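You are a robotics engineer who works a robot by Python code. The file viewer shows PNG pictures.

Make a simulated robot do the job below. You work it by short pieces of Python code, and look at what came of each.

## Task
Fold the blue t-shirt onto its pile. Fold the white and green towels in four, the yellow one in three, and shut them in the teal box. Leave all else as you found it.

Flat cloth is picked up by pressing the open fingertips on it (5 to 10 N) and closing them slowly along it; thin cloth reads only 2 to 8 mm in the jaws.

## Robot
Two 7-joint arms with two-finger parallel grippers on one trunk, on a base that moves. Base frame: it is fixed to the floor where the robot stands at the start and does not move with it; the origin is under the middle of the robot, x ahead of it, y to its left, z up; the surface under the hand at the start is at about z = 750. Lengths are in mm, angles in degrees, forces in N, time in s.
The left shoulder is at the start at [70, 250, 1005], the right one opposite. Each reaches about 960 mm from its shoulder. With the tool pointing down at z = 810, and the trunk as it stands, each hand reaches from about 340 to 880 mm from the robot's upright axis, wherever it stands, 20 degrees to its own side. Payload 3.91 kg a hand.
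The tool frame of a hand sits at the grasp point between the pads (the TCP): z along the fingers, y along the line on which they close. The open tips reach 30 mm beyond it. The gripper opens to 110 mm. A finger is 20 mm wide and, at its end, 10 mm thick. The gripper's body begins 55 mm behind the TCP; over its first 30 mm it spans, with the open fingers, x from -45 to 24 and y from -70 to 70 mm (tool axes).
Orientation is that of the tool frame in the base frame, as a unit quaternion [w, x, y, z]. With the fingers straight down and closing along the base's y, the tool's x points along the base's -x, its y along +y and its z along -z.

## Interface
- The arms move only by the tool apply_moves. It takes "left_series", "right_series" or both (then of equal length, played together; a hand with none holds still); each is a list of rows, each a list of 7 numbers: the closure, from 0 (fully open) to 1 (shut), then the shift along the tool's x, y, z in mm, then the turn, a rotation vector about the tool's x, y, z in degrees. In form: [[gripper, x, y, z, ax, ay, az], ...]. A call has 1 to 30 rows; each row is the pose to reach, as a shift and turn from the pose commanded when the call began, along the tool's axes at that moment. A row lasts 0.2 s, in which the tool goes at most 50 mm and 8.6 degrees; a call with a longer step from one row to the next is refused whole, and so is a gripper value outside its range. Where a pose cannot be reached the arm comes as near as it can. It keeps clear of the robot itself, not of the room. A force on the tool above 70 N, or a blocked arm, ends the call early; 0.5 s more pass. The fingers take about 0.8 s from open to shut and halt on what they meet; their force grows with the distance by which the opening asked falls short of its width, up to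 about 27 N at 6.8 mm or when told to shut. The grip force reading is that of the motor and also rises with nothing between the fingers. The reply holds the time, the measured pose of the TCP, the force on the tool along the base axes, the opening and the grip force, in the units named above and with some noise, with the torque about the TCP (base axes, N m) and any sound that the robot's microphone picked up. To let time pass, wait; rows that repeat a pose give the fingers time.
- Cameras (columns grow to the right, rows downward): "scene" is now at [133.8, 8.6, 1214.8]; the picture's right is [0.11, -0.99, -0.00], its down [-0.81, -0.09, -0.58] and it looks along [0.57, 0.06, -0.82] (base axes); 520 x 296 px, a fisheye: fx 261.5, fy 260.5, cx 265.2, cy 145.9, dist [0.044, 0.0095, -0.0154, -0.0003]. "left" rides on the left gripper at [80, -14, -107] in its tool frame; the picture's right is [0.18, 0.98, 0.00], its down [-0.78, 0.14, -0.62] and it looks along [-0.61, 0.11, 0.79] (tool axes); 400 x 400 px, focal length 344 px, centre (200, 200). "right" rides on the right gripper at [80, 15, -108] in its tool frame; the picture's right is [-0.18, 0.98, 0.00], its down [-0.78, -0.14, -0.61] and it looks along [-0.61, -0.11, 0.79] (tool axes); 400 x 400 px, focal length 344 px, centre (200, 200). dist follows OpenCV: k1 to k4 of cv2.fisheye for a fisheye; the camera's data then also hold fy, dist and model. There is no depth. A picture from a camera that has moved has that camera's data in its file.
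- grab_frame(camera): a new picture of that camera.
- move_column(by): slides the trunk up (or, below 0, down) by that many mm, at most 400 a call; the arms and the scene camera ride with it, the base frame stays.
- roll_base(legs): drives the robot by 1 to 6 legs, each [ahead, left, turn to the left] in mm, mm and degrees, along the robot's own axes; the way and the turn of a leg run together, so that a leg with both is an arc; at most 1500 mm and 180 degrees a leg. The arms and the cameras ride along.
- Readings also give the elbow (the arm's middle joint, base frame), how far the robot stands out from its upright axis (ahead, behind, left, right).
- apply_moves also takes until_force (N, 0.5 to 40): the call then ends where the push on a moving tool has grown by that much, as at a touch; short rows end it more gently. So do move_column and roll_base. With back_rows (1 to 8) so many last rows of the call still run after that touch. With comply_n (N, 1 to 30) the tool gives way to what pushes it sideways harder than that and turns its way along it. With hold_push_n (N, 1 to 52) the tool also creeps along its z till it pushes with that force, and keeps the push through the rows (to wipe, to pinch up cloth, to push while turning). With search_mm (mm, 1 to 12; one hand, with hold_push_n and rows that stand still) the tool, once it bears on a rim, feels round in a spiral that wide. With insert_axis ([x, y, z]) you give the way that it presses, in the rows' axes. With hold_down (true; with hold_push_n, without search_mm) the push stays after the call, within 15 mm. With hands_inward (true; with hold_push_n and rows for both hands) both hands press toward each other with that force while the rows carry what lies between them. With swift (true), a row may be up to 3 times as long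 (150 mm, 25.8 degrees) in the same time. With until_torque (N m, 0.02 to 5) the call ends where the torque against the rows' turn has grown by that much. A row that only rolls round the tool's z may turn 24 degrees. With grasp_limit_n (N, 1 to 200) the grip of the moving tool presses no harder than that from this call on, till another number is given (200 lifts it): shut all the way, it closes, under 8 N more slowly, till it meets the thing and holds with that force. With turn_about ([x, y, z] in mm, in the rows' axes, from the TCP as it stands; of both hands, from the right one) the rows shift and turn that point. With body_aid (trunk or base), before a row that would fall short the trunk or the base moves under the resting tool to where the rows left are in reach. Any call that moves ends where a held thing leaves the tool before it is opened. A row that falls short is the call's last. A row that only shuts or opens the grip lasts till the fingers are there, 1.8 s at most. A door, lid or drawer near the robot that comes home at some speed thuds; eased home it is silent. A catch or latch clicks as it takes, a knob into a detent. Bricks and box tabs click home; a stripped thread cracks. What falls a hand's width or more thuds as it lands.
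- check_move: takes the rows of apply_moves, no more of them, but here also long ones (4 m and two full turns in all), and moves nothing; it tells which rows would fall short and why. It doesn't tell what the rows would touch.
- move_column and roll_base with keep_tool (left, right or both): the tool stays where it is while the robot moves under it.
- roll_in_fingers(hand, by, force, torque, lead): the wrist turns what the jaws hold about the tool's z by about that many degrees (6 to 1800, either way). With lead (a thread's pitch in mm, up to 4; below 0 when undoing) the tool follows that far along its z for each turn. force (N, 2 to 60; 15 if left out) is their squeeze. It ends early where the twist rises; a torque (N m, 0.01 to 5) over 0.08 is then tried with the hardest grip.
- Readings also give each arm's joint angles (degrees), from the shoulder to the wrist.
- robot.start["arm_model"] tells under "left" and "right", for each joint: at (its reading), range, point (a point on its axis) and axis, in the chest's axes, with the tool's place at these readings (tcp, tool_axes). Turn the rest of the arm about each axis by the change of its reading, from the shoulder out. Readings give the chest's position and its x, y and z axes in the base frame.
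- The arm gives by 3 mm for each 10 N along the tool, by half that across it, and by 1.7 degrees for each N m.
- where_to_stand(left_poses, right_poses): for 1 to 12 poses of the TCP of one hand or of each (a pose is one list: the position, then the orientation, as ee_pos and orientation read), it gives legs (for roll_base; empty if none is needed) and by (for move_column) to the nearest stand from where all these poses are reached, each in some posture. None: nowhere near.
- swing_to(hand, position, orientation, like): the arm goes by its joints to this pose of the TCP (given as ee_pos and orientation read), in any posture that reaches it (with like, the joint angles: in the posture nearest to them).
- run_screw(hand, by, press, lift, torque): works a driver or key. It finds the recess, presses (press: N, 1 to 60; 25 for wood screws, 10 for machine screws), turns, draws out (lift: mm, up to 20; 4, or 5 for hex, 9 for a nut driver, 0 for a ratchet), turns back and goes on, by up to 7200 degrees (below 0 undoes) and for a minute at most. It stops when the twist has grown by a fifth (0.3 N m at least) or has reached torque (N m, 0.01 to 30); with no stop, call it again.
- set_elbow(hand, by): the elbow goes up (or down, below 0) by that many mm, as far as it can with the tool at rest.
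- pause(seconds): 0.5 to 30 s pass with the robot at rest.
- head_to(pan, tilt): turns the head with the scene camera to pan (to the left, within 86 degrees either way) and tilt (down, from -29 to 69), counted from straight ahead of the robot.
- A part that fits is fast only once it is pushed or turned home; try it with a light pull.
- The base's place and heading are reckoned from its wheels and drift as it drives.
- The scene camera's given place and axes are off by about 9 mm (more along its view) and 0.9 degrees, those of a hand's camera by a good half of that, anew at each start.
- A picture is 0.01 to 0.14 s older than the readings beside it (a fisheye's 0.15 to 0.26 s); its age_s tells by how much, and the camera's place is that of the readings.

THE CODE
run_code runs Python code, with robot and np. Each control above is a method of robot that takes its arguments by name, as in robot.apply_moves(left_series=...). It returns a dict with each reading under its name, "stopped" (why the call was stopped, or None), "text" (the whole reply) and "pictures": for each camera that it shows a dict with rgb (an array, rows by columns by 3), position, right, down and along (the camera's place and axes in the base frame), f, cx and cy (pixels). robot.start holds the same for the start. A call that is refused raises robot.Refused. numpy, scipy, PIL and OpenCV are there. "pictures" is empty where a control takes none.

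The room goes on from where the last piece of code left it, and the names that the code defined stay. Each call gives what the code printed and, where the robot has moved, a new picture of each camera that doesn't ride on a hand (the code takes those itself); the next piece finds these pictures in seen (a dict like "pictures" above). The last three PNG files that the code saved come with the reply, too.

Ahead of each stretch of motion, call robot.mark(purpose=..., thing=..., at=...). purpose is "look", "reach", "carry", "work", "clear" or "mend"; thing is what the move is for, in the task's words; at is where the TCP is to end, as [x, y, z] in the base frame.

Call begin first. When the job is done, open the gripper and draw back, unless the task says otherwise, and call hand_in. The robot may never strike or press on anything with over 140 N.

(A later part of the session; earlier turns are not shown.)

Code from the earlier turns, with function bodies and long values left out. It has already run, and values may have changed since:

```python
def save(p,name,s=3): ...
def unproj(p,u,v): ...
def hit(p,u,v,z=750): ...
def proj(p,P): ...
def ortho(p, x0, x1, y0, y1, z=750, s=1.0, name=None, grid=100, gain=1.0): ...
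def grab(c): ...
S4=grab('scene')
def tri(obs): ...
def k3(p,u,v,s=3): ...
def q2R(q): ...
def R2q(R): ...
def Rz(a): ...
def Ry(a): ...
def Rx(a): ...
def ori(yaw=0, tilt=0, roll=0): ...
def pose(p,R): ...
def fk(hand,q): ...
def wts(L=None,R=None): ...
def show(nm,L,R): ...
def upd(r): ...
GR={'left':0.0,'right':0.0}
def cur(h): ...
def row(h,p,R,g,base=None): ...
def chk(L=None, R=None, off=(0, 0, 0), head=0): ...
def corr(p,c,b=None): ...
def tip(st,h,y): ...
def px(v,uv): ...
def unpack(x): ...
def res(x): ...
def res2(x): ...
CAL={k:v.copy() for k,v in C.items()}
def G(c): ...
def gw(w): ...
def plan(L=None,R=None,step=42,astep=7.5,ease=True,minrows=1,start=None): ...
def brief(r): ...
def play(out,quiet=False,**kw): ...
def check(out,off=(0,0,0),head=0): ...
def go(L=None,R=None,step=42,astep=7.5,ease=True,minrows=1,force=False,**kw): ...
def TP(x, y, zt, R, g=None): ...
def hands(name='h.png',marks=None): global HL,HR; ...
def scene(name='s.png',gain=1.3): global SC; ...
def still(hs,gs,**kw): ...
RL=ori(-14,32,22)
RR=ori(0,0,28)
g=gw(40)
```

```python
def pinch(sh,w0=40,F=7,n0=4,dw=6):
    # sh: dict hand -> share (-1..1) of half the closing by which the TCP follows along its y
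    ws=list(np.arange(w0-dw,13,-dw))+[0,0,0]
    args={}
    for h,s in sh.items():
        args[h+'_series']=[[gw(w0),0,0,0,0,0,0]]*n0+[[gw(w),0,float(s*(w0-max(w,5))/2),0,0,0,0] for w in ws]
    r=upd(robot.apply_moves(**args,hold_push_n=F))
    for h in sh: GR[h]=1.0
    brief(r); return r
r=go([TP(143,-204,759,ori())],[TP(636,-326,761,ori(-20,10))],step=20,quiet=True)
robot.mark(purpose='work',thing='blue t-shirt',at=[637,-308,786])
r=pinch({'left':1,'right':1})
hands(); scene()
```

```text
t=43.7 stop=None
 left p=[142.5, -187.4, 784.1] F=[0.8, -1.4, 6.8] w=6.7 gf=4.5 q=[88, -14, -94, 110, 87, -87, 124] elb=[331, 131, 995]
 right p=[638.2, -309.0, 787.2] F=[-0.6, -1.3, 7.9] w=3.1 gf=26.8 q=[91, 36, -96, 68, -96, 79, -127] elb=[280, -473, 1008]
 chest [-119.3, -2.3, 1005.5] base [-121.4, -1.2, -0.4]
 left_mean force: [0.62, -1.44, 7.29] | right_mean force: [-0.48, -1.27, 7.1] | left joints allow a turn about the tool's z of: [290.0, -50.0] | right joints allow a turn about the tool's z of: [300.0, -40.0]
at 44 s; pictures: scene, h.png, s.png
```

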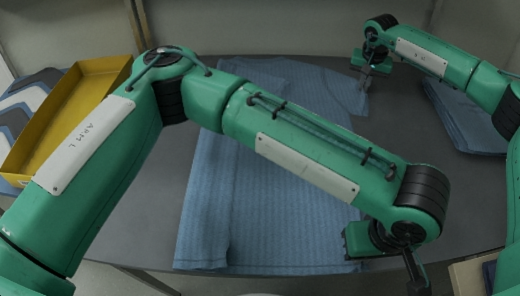

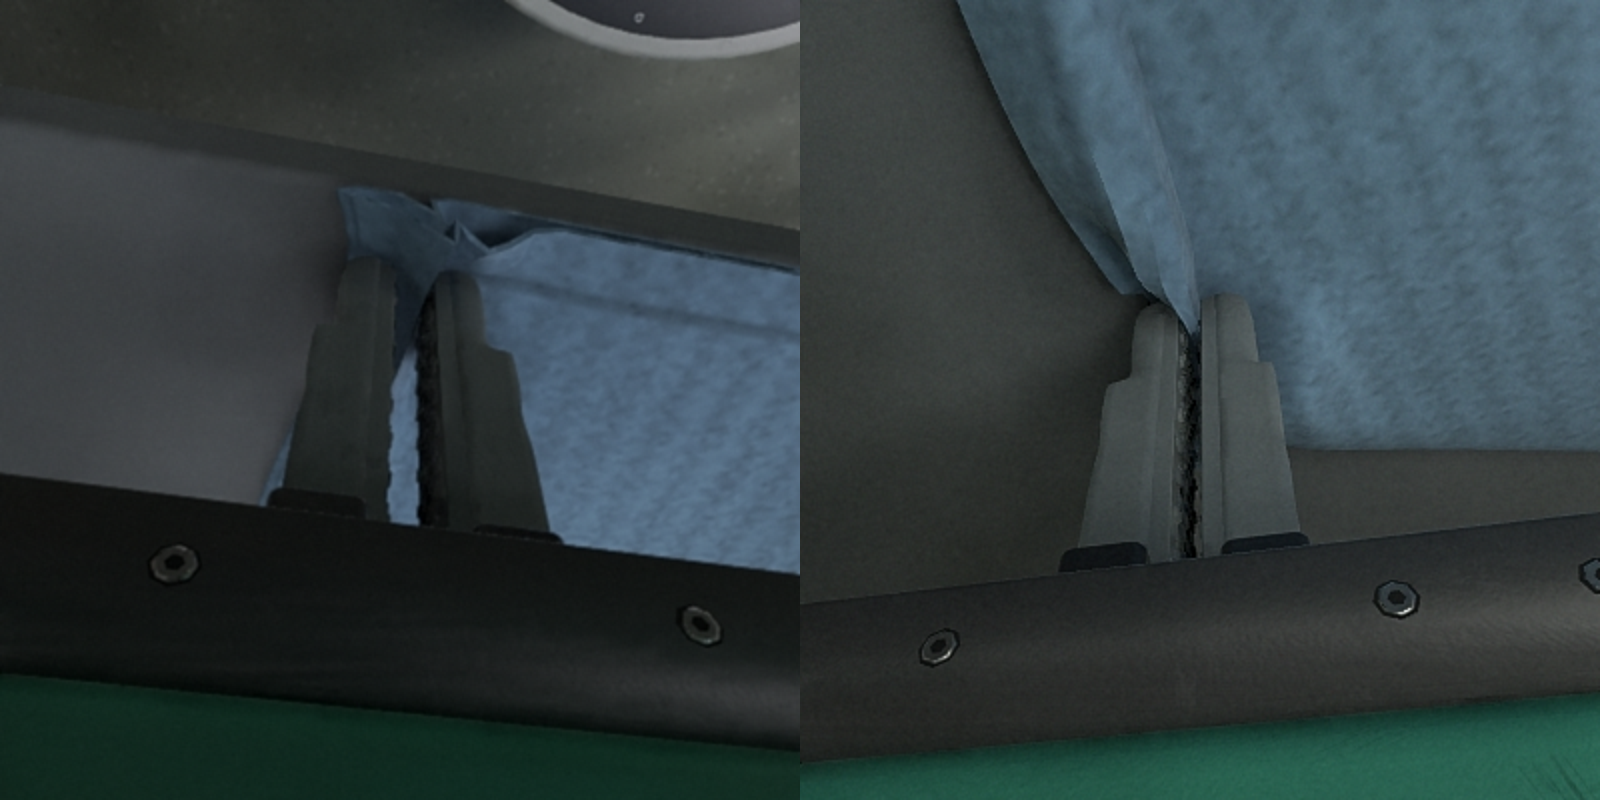

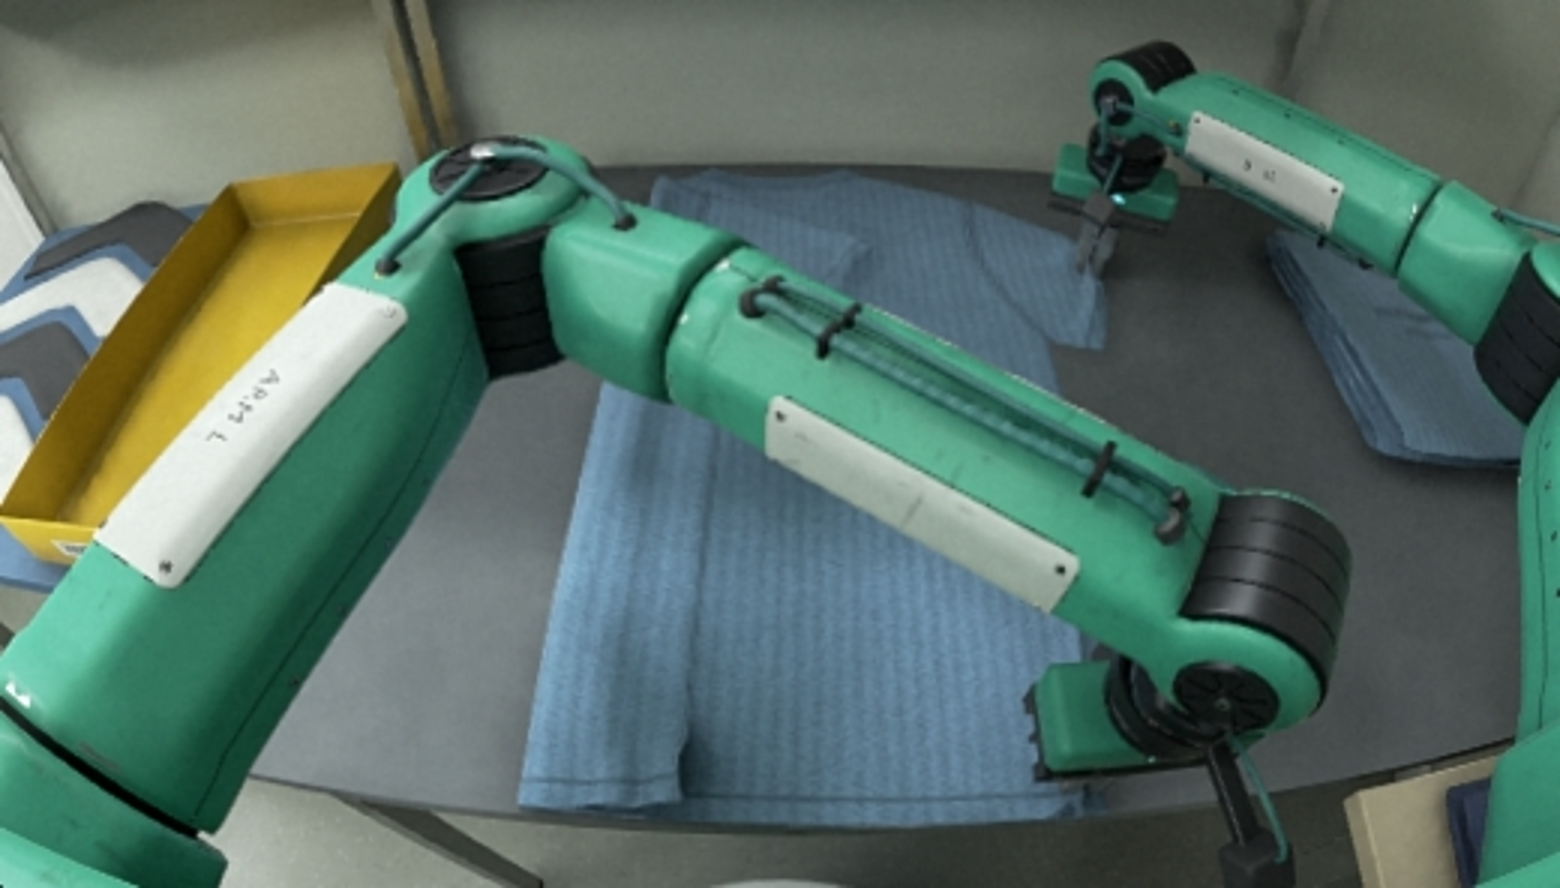

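```python
robot.mark(purpose='work',thing='blue t-shirt',at=[630,-126,913])
r=go([TP(143,-180,776,ori(),1),TP(144,-160,800,ori()),TP(144,-126,811,ori())],
     [TP(642,-293,805,ori(-18,10),1),TP(641,-225,868,ori(-10,14)),TP(640,-126,890,ori(-2,20))],step=28,grasp_limit_n=200)
hands(); scene()
```

```text
t=46.3 stop=None
 left p=[144.8, -124.5, 837.7] F=[0.2, -0.6, 0.0] w=4.1 gf=27.2 q=[92, -6, -87, 120, 93, -91, 126] elb=[343, 187, 1022]
 right p=[630.3, -125.5, 914.0] F=[0.1, 0.2, -0.1] w=3.1 gf=27.0 q=[100, 24, -92, 75, -98, 82, -126] elb=[314, -398, 1067]
 chest [-118.5, -1.6, 1005.4] base [-121.4, -1.2, -0.4]
 left joints allow a turn about the tool's z of: [290.0, -40.0] | right joints allow a turn about the tool's z of: [300.0, -40.0]
at 49 s; pictures: scene, h.png, s.png
```

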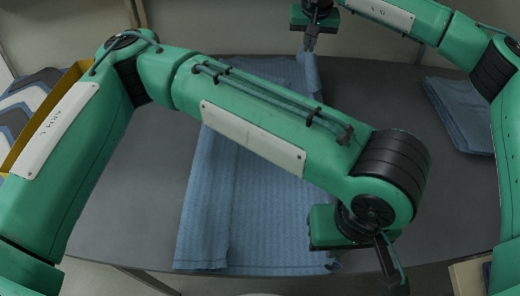

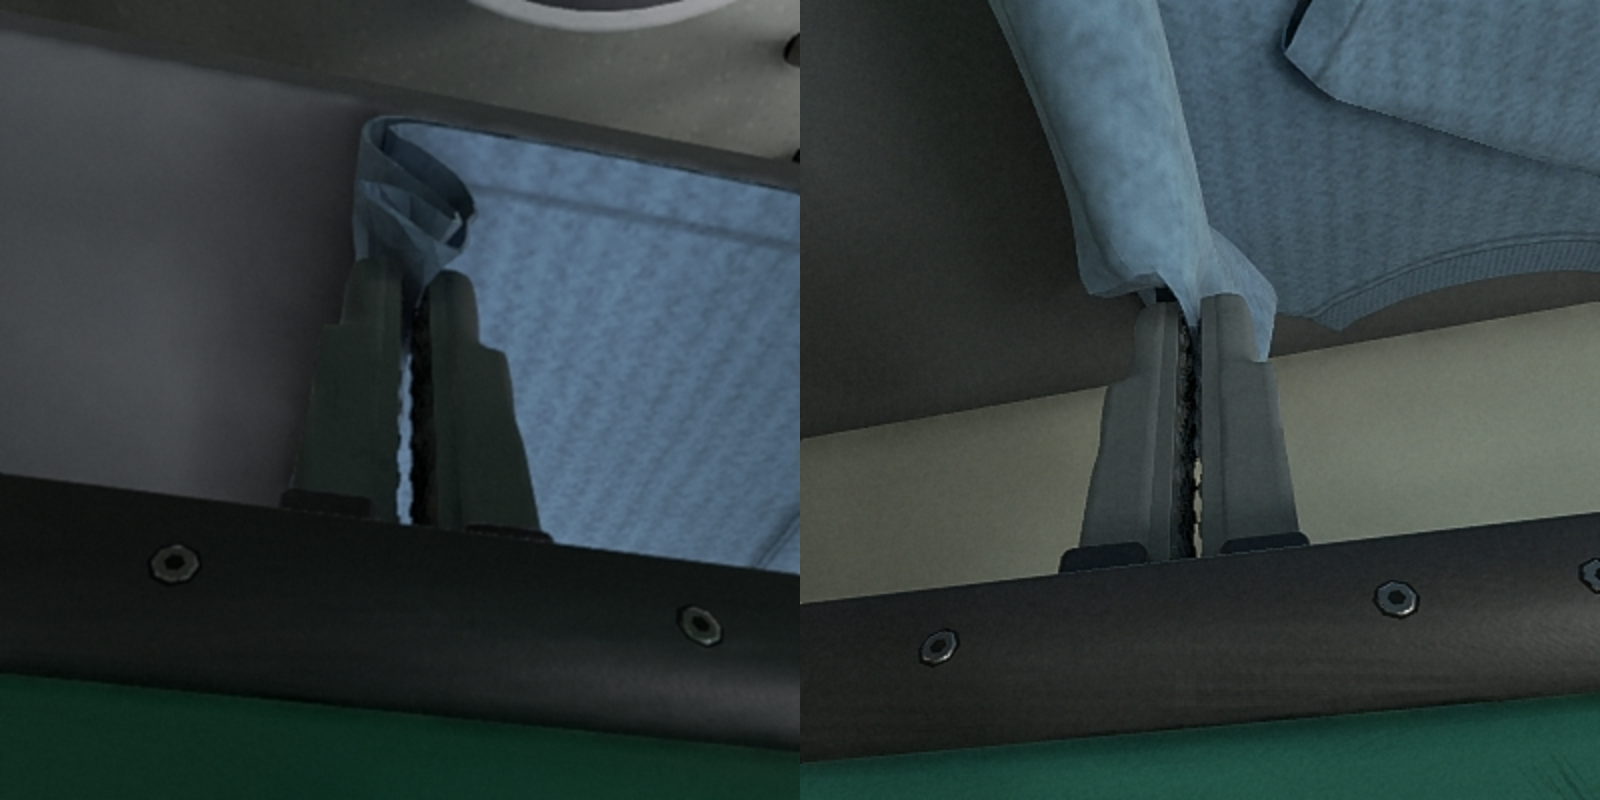

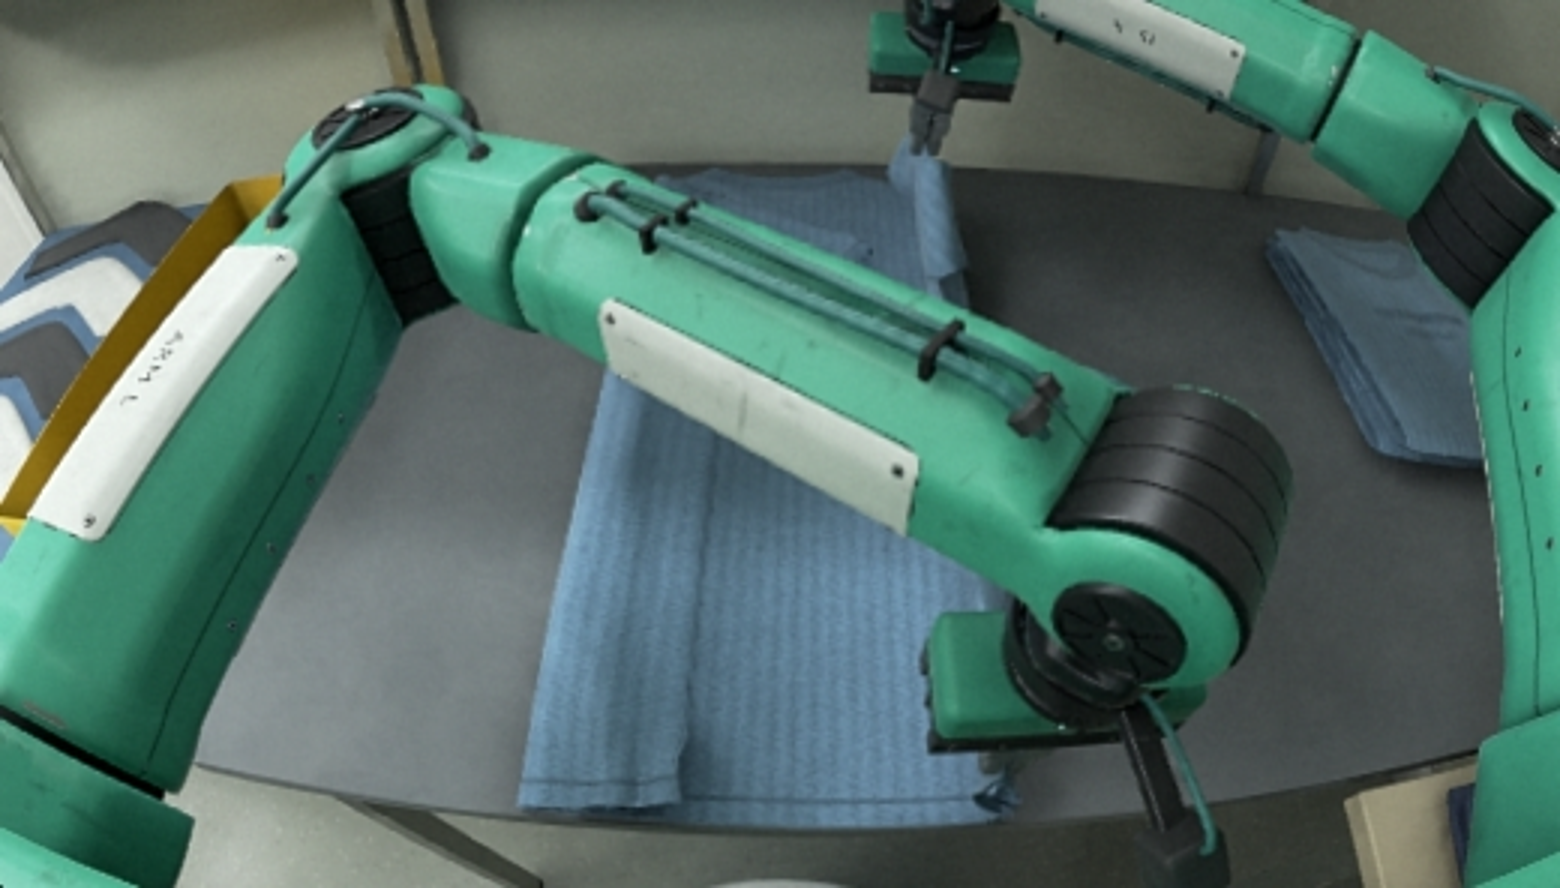

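```python
robot.mark(purpose='work',thing='blue t-shirt',at=[625,62,803])
RL=ori(0,0,-24); RR=ori(14,32,-22)
r=go([TP(146,-96,800,ori(0,0,-12)),TP(147,-72,774,RL)],
     [TP(641,-30,852,ori(6,26,-12)),TP(640,52,781,RR)],step=28)
hands(); scene(); ortho(SC,50,900,-500,500,z=757,name='o.png',gain=1.5,grid=50,s=1.2)
```

```text
t=52.6 stop=None
 left p=[146.3, -59.8, 799.7] F=[0.0, -0.2, 0.1] w=4.1 gf=26.8 q=[81, 15, -90, 140, 68, -75, 126] elb=[336, 331, 947]
 right p=[624.1, 59.9, 802.7] F=[-0.2, -0.2, 0.0] w=3.1 gf=27.2 q=[94, -2, -106, 65, -118, 80, -114] elb=[345, -215, 1031]
 chest [-118.3, -0.2, 1005.5] base [-121.4, -1.1, -0.4]
 left joints allow a turn about the tool's z of: [360.0, -60.0] | right joints allow a turn about the tool's z of: [310.0, -60.0]
at 53 s; pictures: scene, h.png, s.png, o.png
```

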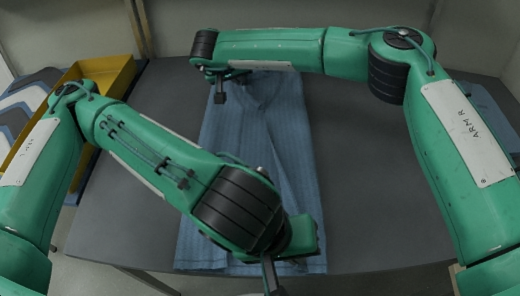

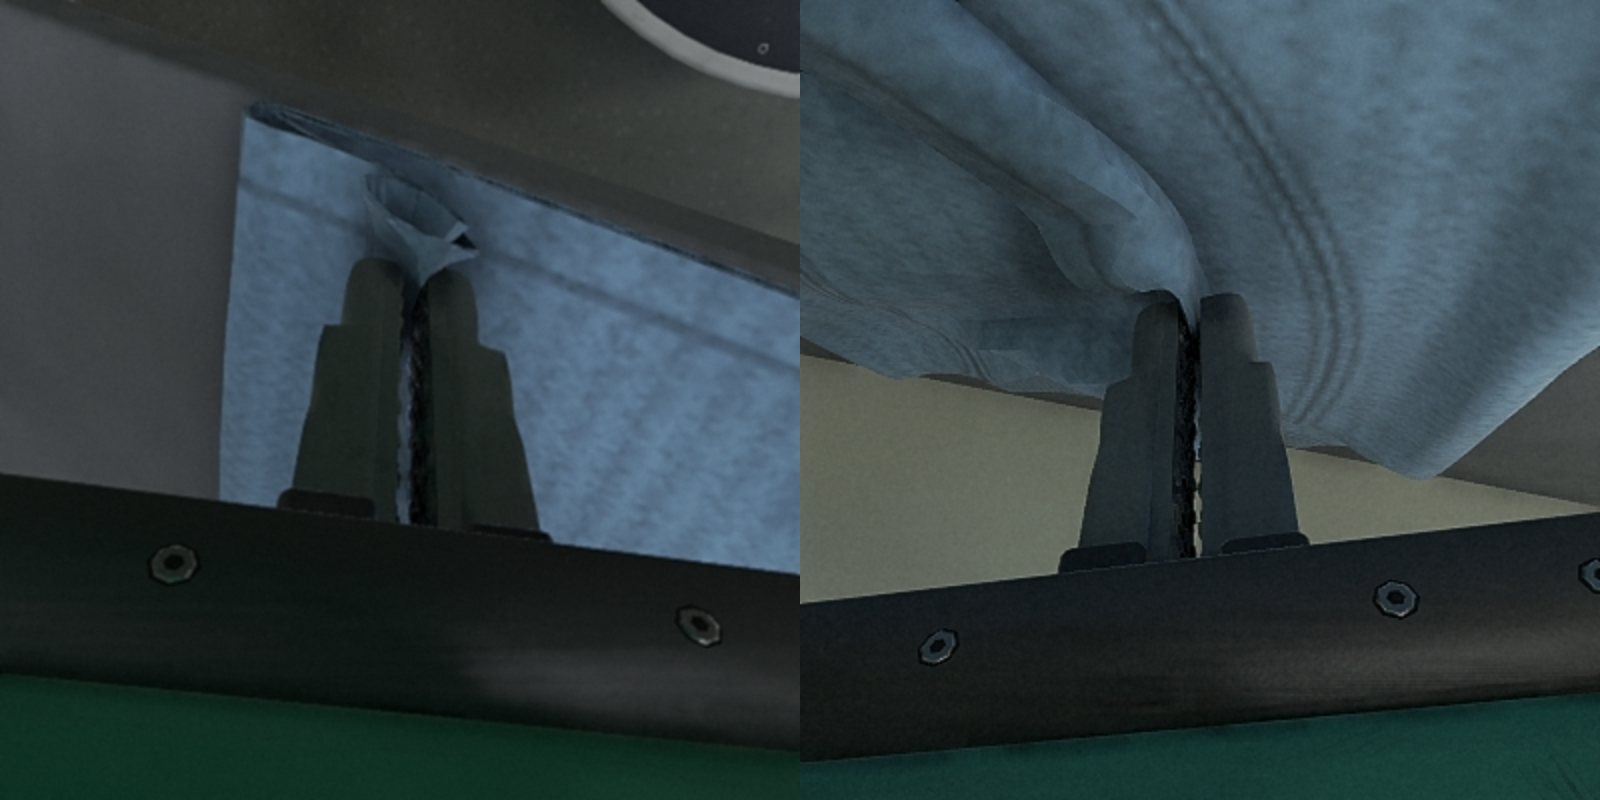

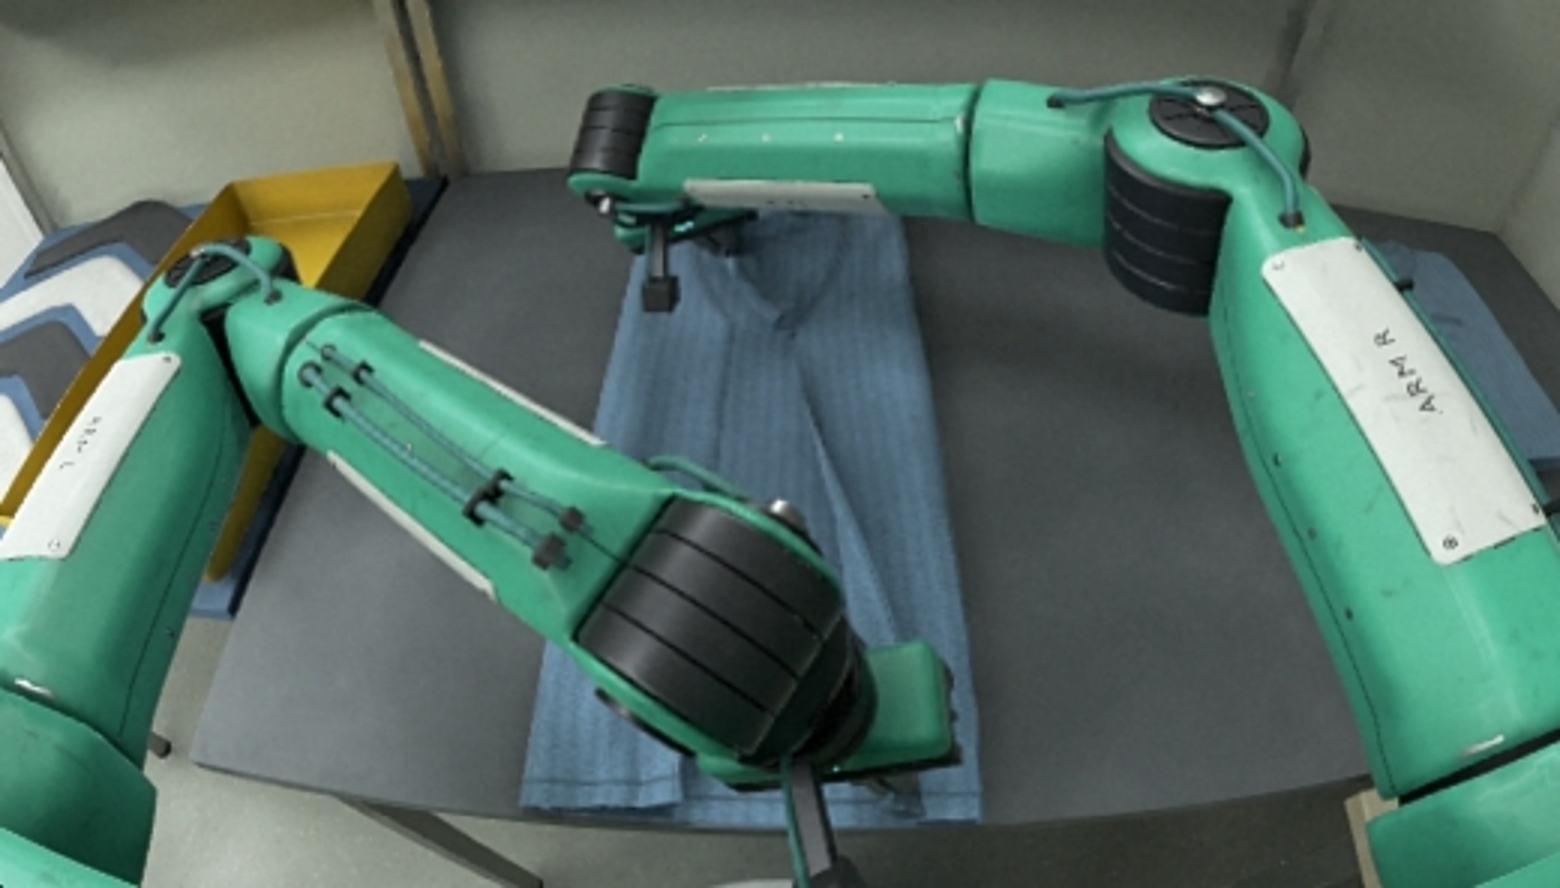

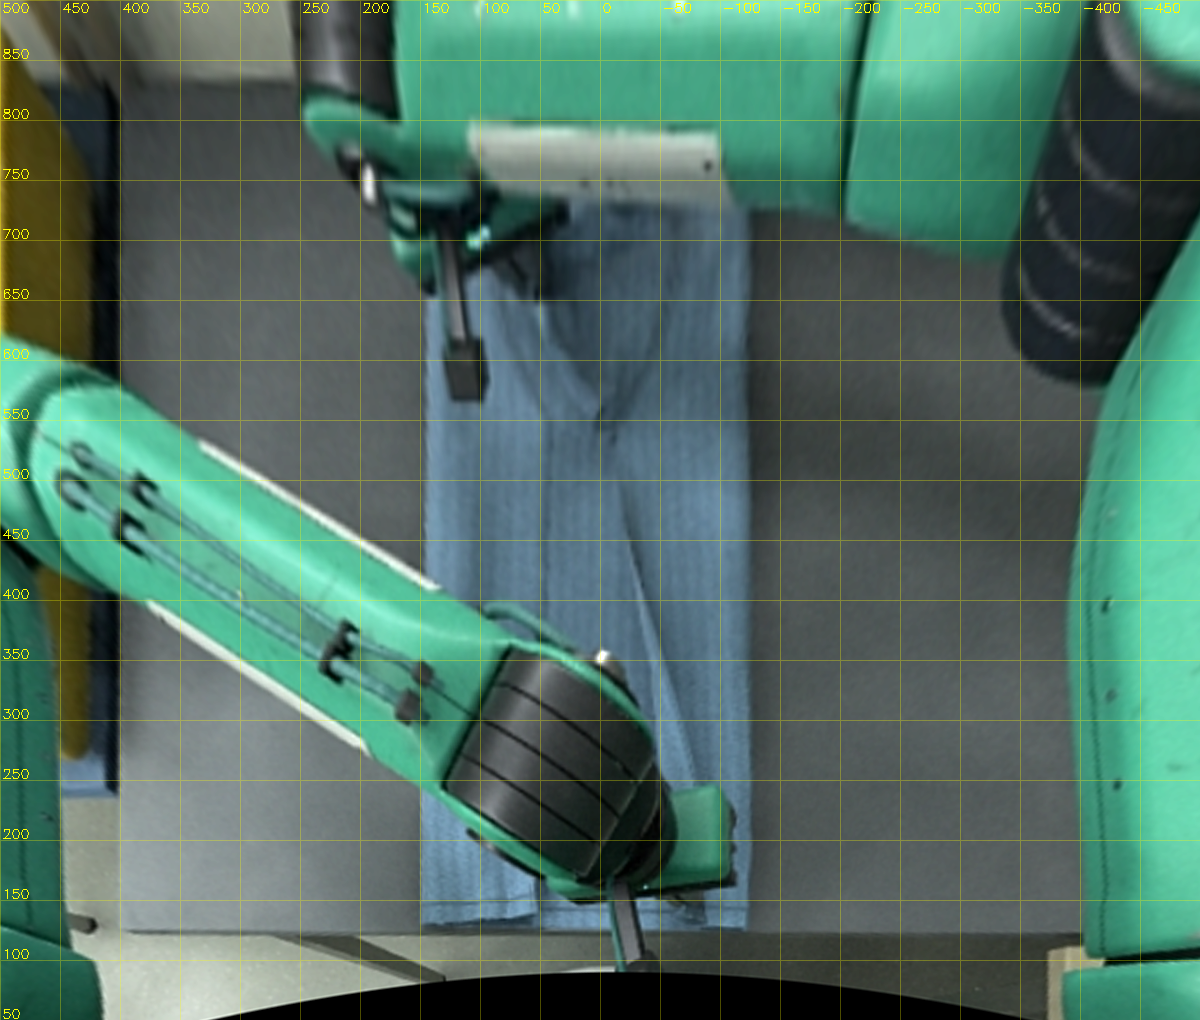

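```python
robot.mark(purpose='clear',thing='blue t-shirt',at=[330,190,890])
r=go([TP(147,-72,774,RL,1)],[TP(640,58,780,RR,1)],step=20,quiet=True) if False else None
r=still(['left','right'],[gw(26)])
r=go([TP(152,-46,794,ori(0,0,-20),gw(30)),TP(240,60,850,ori(-20,0,-3),g),TP(260,190,860,ori(-55,0),g)],
     [TP(636,82,800,RR,gw(30)),TP(560,50,860,ori(0,18,-10),g),TP(380,-190,860,ori(-55,0),g)])
scene(); ortho(SC,50,900,-500,500,z=757,name='o.png',gain=1.5,grid=50,s=1.2)
S4c=corr(S4,CAL['scene'])
for u,v in [(803,305),(845,385),(700,312)]: print(hit(S4c,u/3-.33,v/3-.33,0).round())
```

```text
t=57.0 stop=None
 left p=[260.7, 189.8, 889.2] F=[0.1, -0.7, 0.1] w=40.1 gf=0.0 q=[94, 52, -79, 136, 102, -98, 30] elb=[209, 552, 1025]
 right p=[379.6, -190.0, 888.1] F=[-0.1, 0.2, 0.1] w=40.3 gf=0.1 q=[96, 47, -85, 117, -83, 96, -55] elb=[232, -530, 1035]
 chest [-118.9, -0.2, 1003.8] base [-121.4, -1.1, -0.4]
 left joints allow a turn about the tool's z of: [200.0, -140.0] | right joints allow a turn about the tool's z of: [230.0, -110.0]
[ 856. 4207.   -0.]
[ 819. 3047.    0.]
[ 287. 4174.    0.]
at 57 s; pictures: scene, s.png, o.png
```

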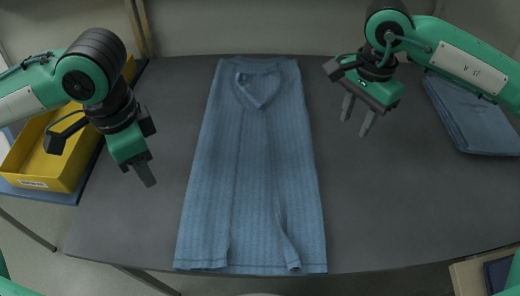

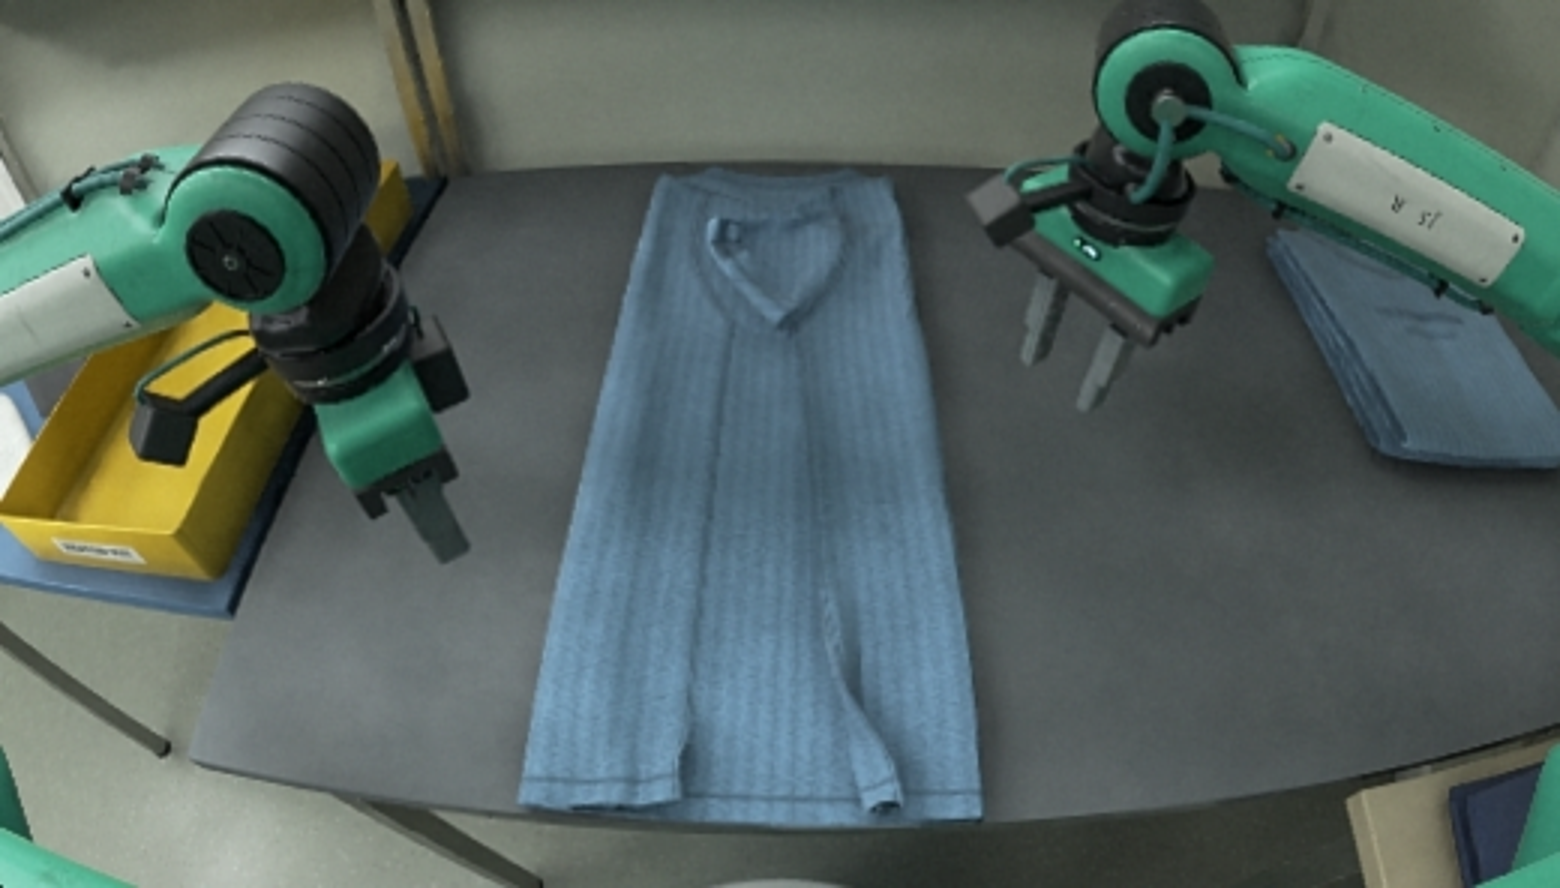

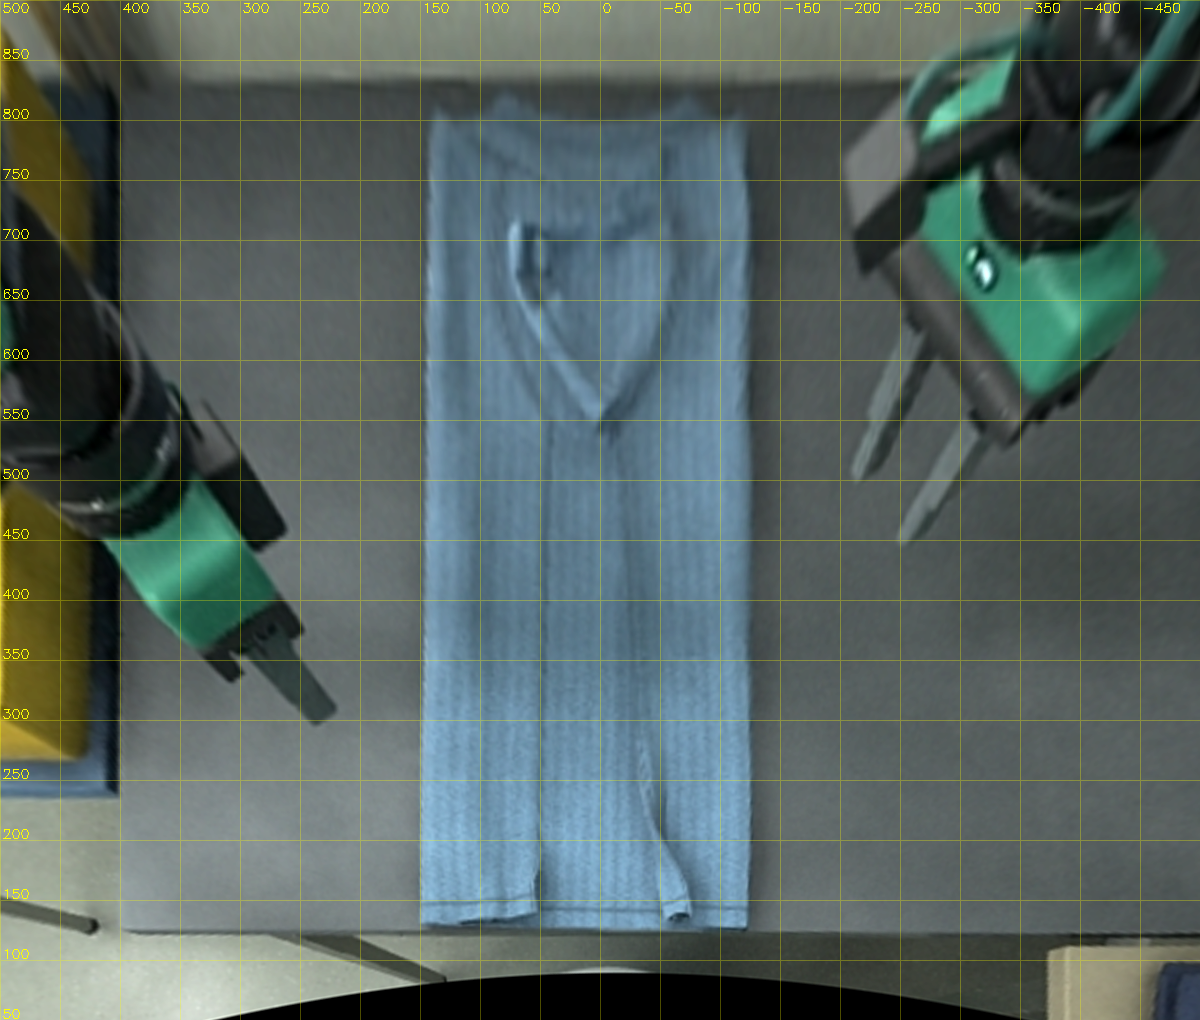

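```python
def hemfold(y):
    return [TP(157,y,790,ori(-90)),TP(157,y,757,ori(-90)),TP(200,y,830,ori(-90,0,8)),TP(320,y,940,ori(-90,0,28)),TP(470,y,960,ori(-90,0,45)),TP(640,y,895,ori(-90,0,40)),TP(772,y,785,ori(-90,0,28)),TP(805,y,790,ori(-90,0,32))]
for off in((0,0,0),(0,0,60),(0,0,100),(0,0,140)):
    print(off,chk(hemfold(133),hemfold(-108),off))
```

```text
(0, 0, 0) left hand would fall short: row 1, 2, 3, 4 (row 1: joint 4 at its end (1 is at the shoulder); short by 70.0 mm and 17.0 degrees; another posture of the arm reaches the last pose; with body_aid the robot looks for a place from which the rows are in reach)
right hand would fall short: row 1, 2, 3 (row 1: joint 4 at its end (1 is at the shoulder); short by 38.0 mm and 5.0 degrees; another posture of the arm reaches the last pose; with body_aid the robot looks for a place from which the rows are in reach)
(0, 0, 60) left hand would fall short: row 1, 2, 3, 4 (row 1: joint 4 at its end (1 is at the shoulder); short by 95.0 mm and 18.0 degrees; another posture of the arm reaches the last pose; with body_aid the robot looks for a place from which the rows are in reach)
right hand would fall short: row 1, 2, 3, 4 (row 1: joint 4 at its end (1 is at the shoulder); short by 39.0 mm and 5.0 degrees; another posture of the arm reaches the last pose; with body_aid the robot looks for a place from which the rows are in reach)
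(0, 0, 100) left hand would fall short: row 1, 2, 3, 4 (row 1: joint 4 at its end (1 is at the shoulder); short by 111.0 mm and 18.0 degrees; another posture of the arm reaches the last pose; with body_aid the robot looks for a place from which the rows are in reach)
right hand would fall short: row 1, 3, 4 (row 1: joint 4 at its end (1 is at the shoulder); short by 23.0 mm and 3.0 degrees; another posture of the arm reaches the last pose; with body_aid the robot looks for a place from which the rows are in reach)
(0, 0, 140) left hand would fall short: row 1, 3, 4 (row 1: joint 4 at its end (1 is at the shoulder); short by 125.0 mm and 18.0 degrees; another posture of the arm reaches the last pose; with body_aid the robot looks for a place from which the rows are in reach)
right hand would fall short: row 8 (row 8: joint 4 at its end (1 is at the shoulder); short by 4.0 mm and 0.0 degrees; the last pose is in reach with the trunk moved by -50.0 mm; with body_aid the robot looks for a place from which the rows are in reach)
at 57 s; pictures: scene
```

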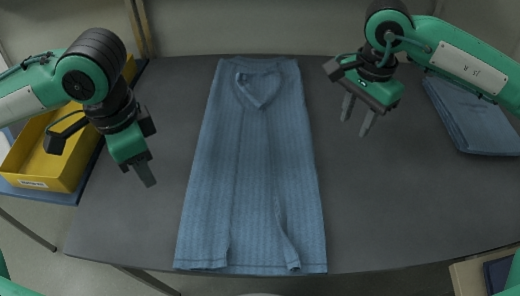

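```python
robot.mark(purpose='reach',thing='blue t-shirt',at=[157,133,815])
r=upd(robot.roll_base(legs=[[-110,0,0]])); brief(r)
r=go([TP(158,133,788,ori(-90))],[TP(155,-108,788,ori(-90))])
hands(marks=[[131,148,757],[125,-122,757],[158,133,757],[155,-108,757]])
```

```text
t=58.5 stop=None
 left p=[149.8, 191.0, 890.2] F=[0.1, -0.4, 0.2] w=40.1 gf=0.1 q=[94, 52, -79, 137, 102, -98, 31] elb=[99, 553, 1026]
 right p=[269.6, -187.9, 889.0] F=[-0.2, 0.1, 0.2] w=40.3 gf=0.1 q=[96, 47, -85, 117, -83, 96, -55] elb=[124, -528, 1035]
 chest [-229.3, -0.0, 1003.8] base [-232.4, -6.1, -0.1]
t=60.3 stop=None
 left p=[158.6, 133.0, 816.1] F=[-0.4, -0.3, 0.2] w=40.1 gf=0.1 q=[85, 42, -84, 134, 89, -94, 2] elb=[149, 502, 981]
 right p=[155.9, -107.8, 816.8] F=[0.0, 0.2, 0.2] w=40.3 gf=0.2 q=[91, 38, -90, 133, -89, 90, 5] elb=[167, -478, 1010]
 chest [-228.1, 0.1, 1004.5] base [-232.2, -6.1, -0.1]
 left joints allow a turn about the tool's z of: [170.0, -170.0] | right joints allow a turn about the tool's z of: [160.0, -170.0]
at 60 s; pictures: scene, h.png
```

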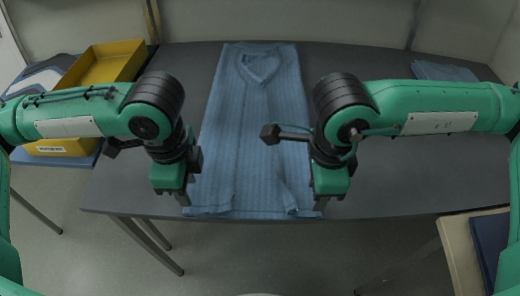

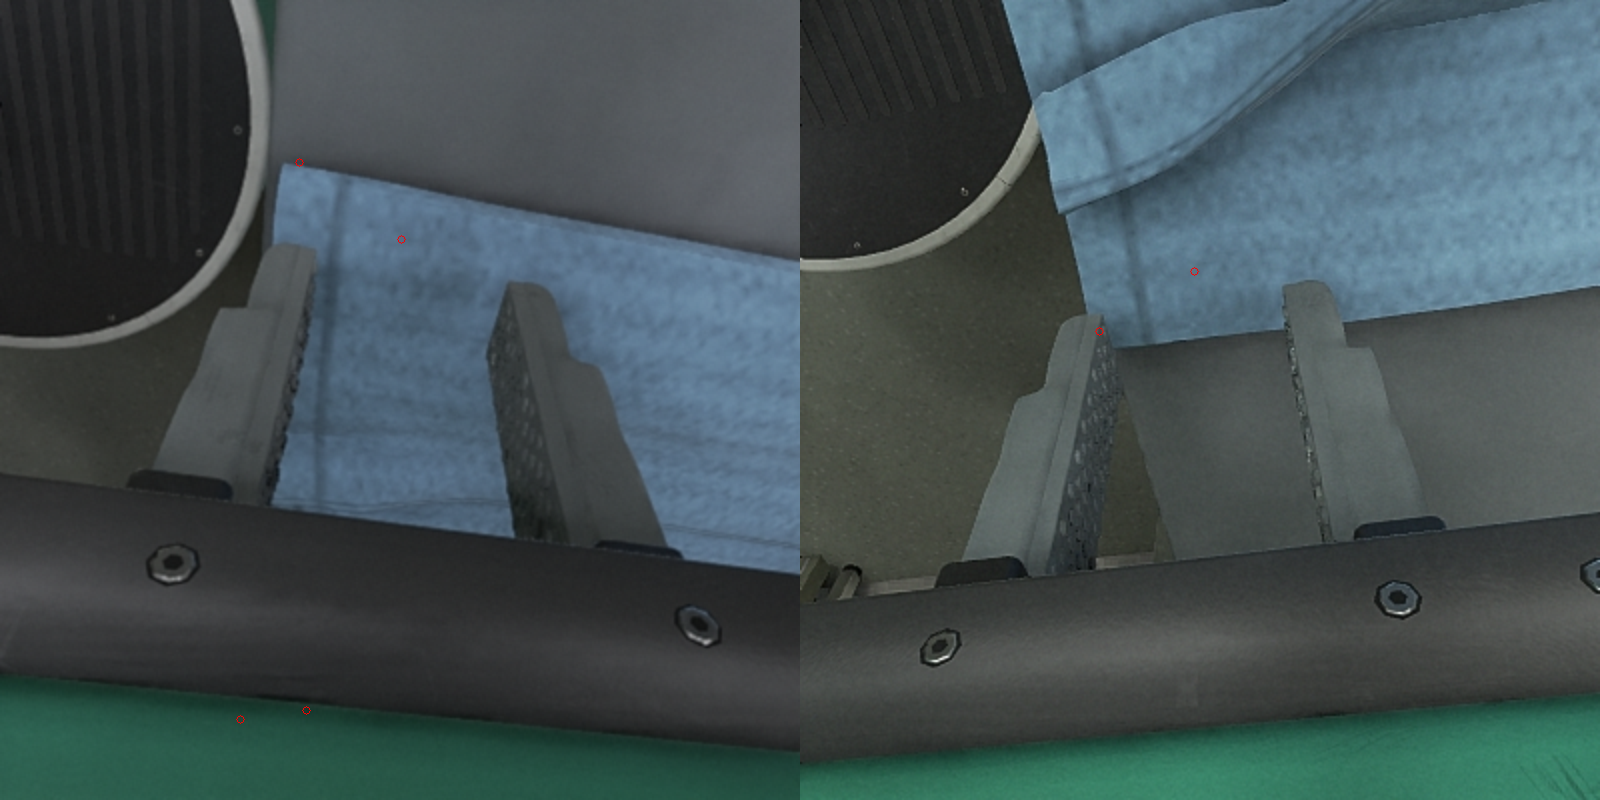

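```python
S6=scene('s6.png',1.6)
r=go([TP(156,132,762,ori(-90))],[TP(155,-110,762,ori(-90))],step=20,quiet=True)
robot.mark(purpose='work',thing='blue t-shirt',at=[173,132,786])
r=pinch({'left':0.6,'right':0.6},F=8)
hands()
```

```text
t=64.0 stop=None
 left p=[165.6, 132.1, 786.5] F=[-2.0, -0.7, 7.8] w=8.4 gf=10.6 q=[82, 42, -87, 133, 84, -92, 1] elb=[147, 502, 963]
 right p=[164.5, -110.0, 786.6] F=[-1.6, 1.4, 7.7] w=6.5 gf=3.5 q=[88, 38, -92, 132, -94, 88, 3] elb=[165, -481, 991]
 chest [-229.4, 0.2, 1004.4] base [-232.2, -6.1, -0.1]
 left_mean force: [-1.92, -0.61, 7.92] | right_mean force: [-1.78, 0.56, 7.91] | left joints allow a turn about the tool's z of: [170.0, -170.0] | right joints allow a turn about the tool's z of: [170.0, -170.0]
at 64 s; pictures: scene, s6.png, h.png
```

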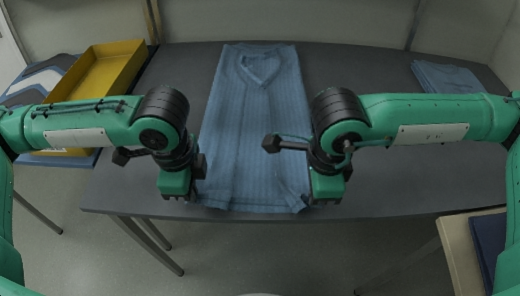

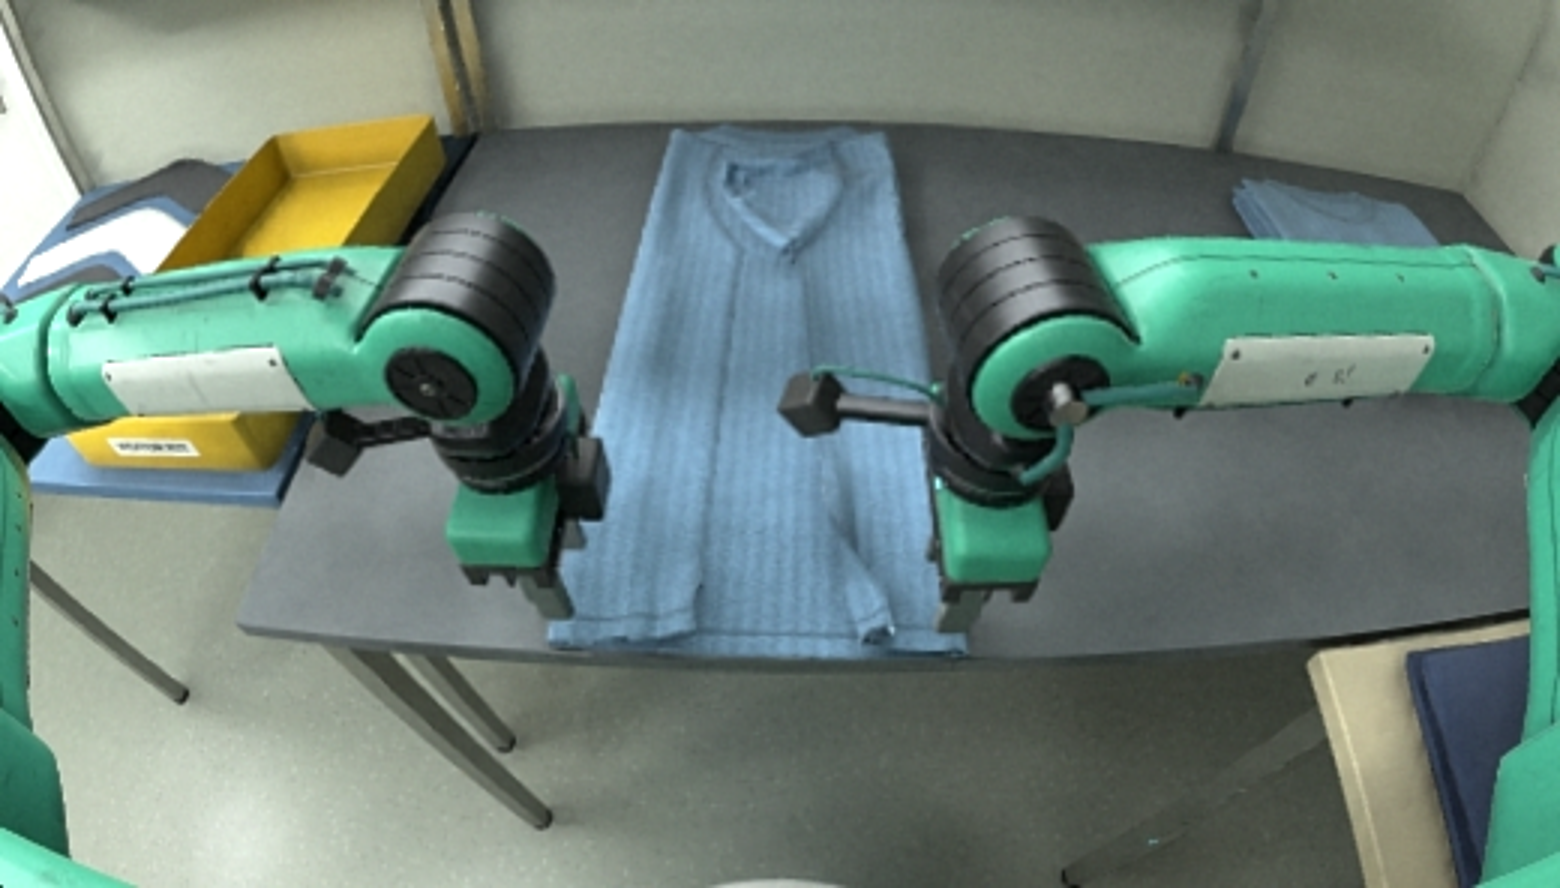

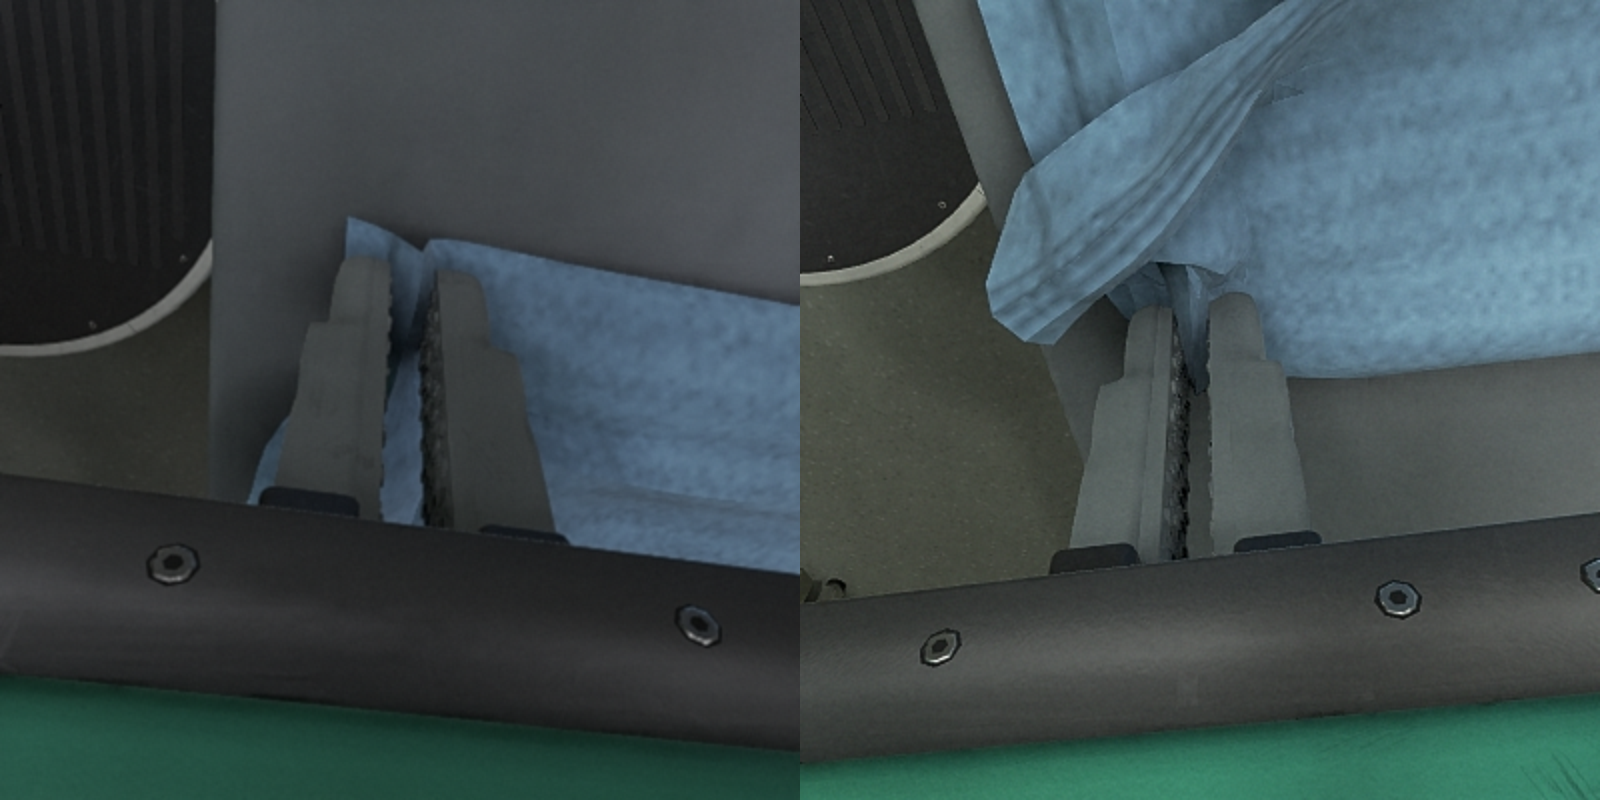

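```python
for u,v in [(1068,882),(540,825),(505,748),(180,700)]: print(hit(S6,u/3-.33,v/3-.33,0).round())
robot.mark(purpose='work',thing='blue t-shirt',at=[363,132,981])
def W(y,s): return [TP(172,y,795,ori(-90),1),TP(245,y+2*s,885,ori(-90,0,12)),TP(380,y+3*s,957,ori(-90,0,35))]
r=go(W(132,1),W(-110,-1),step=32,grasp_limit_n=200)
hands(); scene()
```

```text
[  70. -431.    0.]
[160. 374.   0.]
[282. 451.   0.]
[ 284. 1143.    0.]
t=66.9 stop=None
 left p=[364.7, 134.1, 978.1] F=[-0.6, -1.3, -0.2] w=7.2 gf=7.9 q=[98, 38, -79, 115, 69, -93, -16] elb=[160, 483, 1055]
 right p=[364.1, -113.3, 978.8] F=[0.0, 0.7, -0.3] w=4.1 gf=27.5 q=[104, 36, -85, 114, -109, 90, -13] elb=[163, -470, 1084]
 chest [-227.7, 0.1, 1003.4] base [-232.2, -6.1, -0.1]
 left joints allow a turn about the tool's z of: [160.0, -200.0] | right joints allow a turn about the tool's z of: [200.0, -160.0]
at 67 s; pictures: scene, h.png, s.png
```

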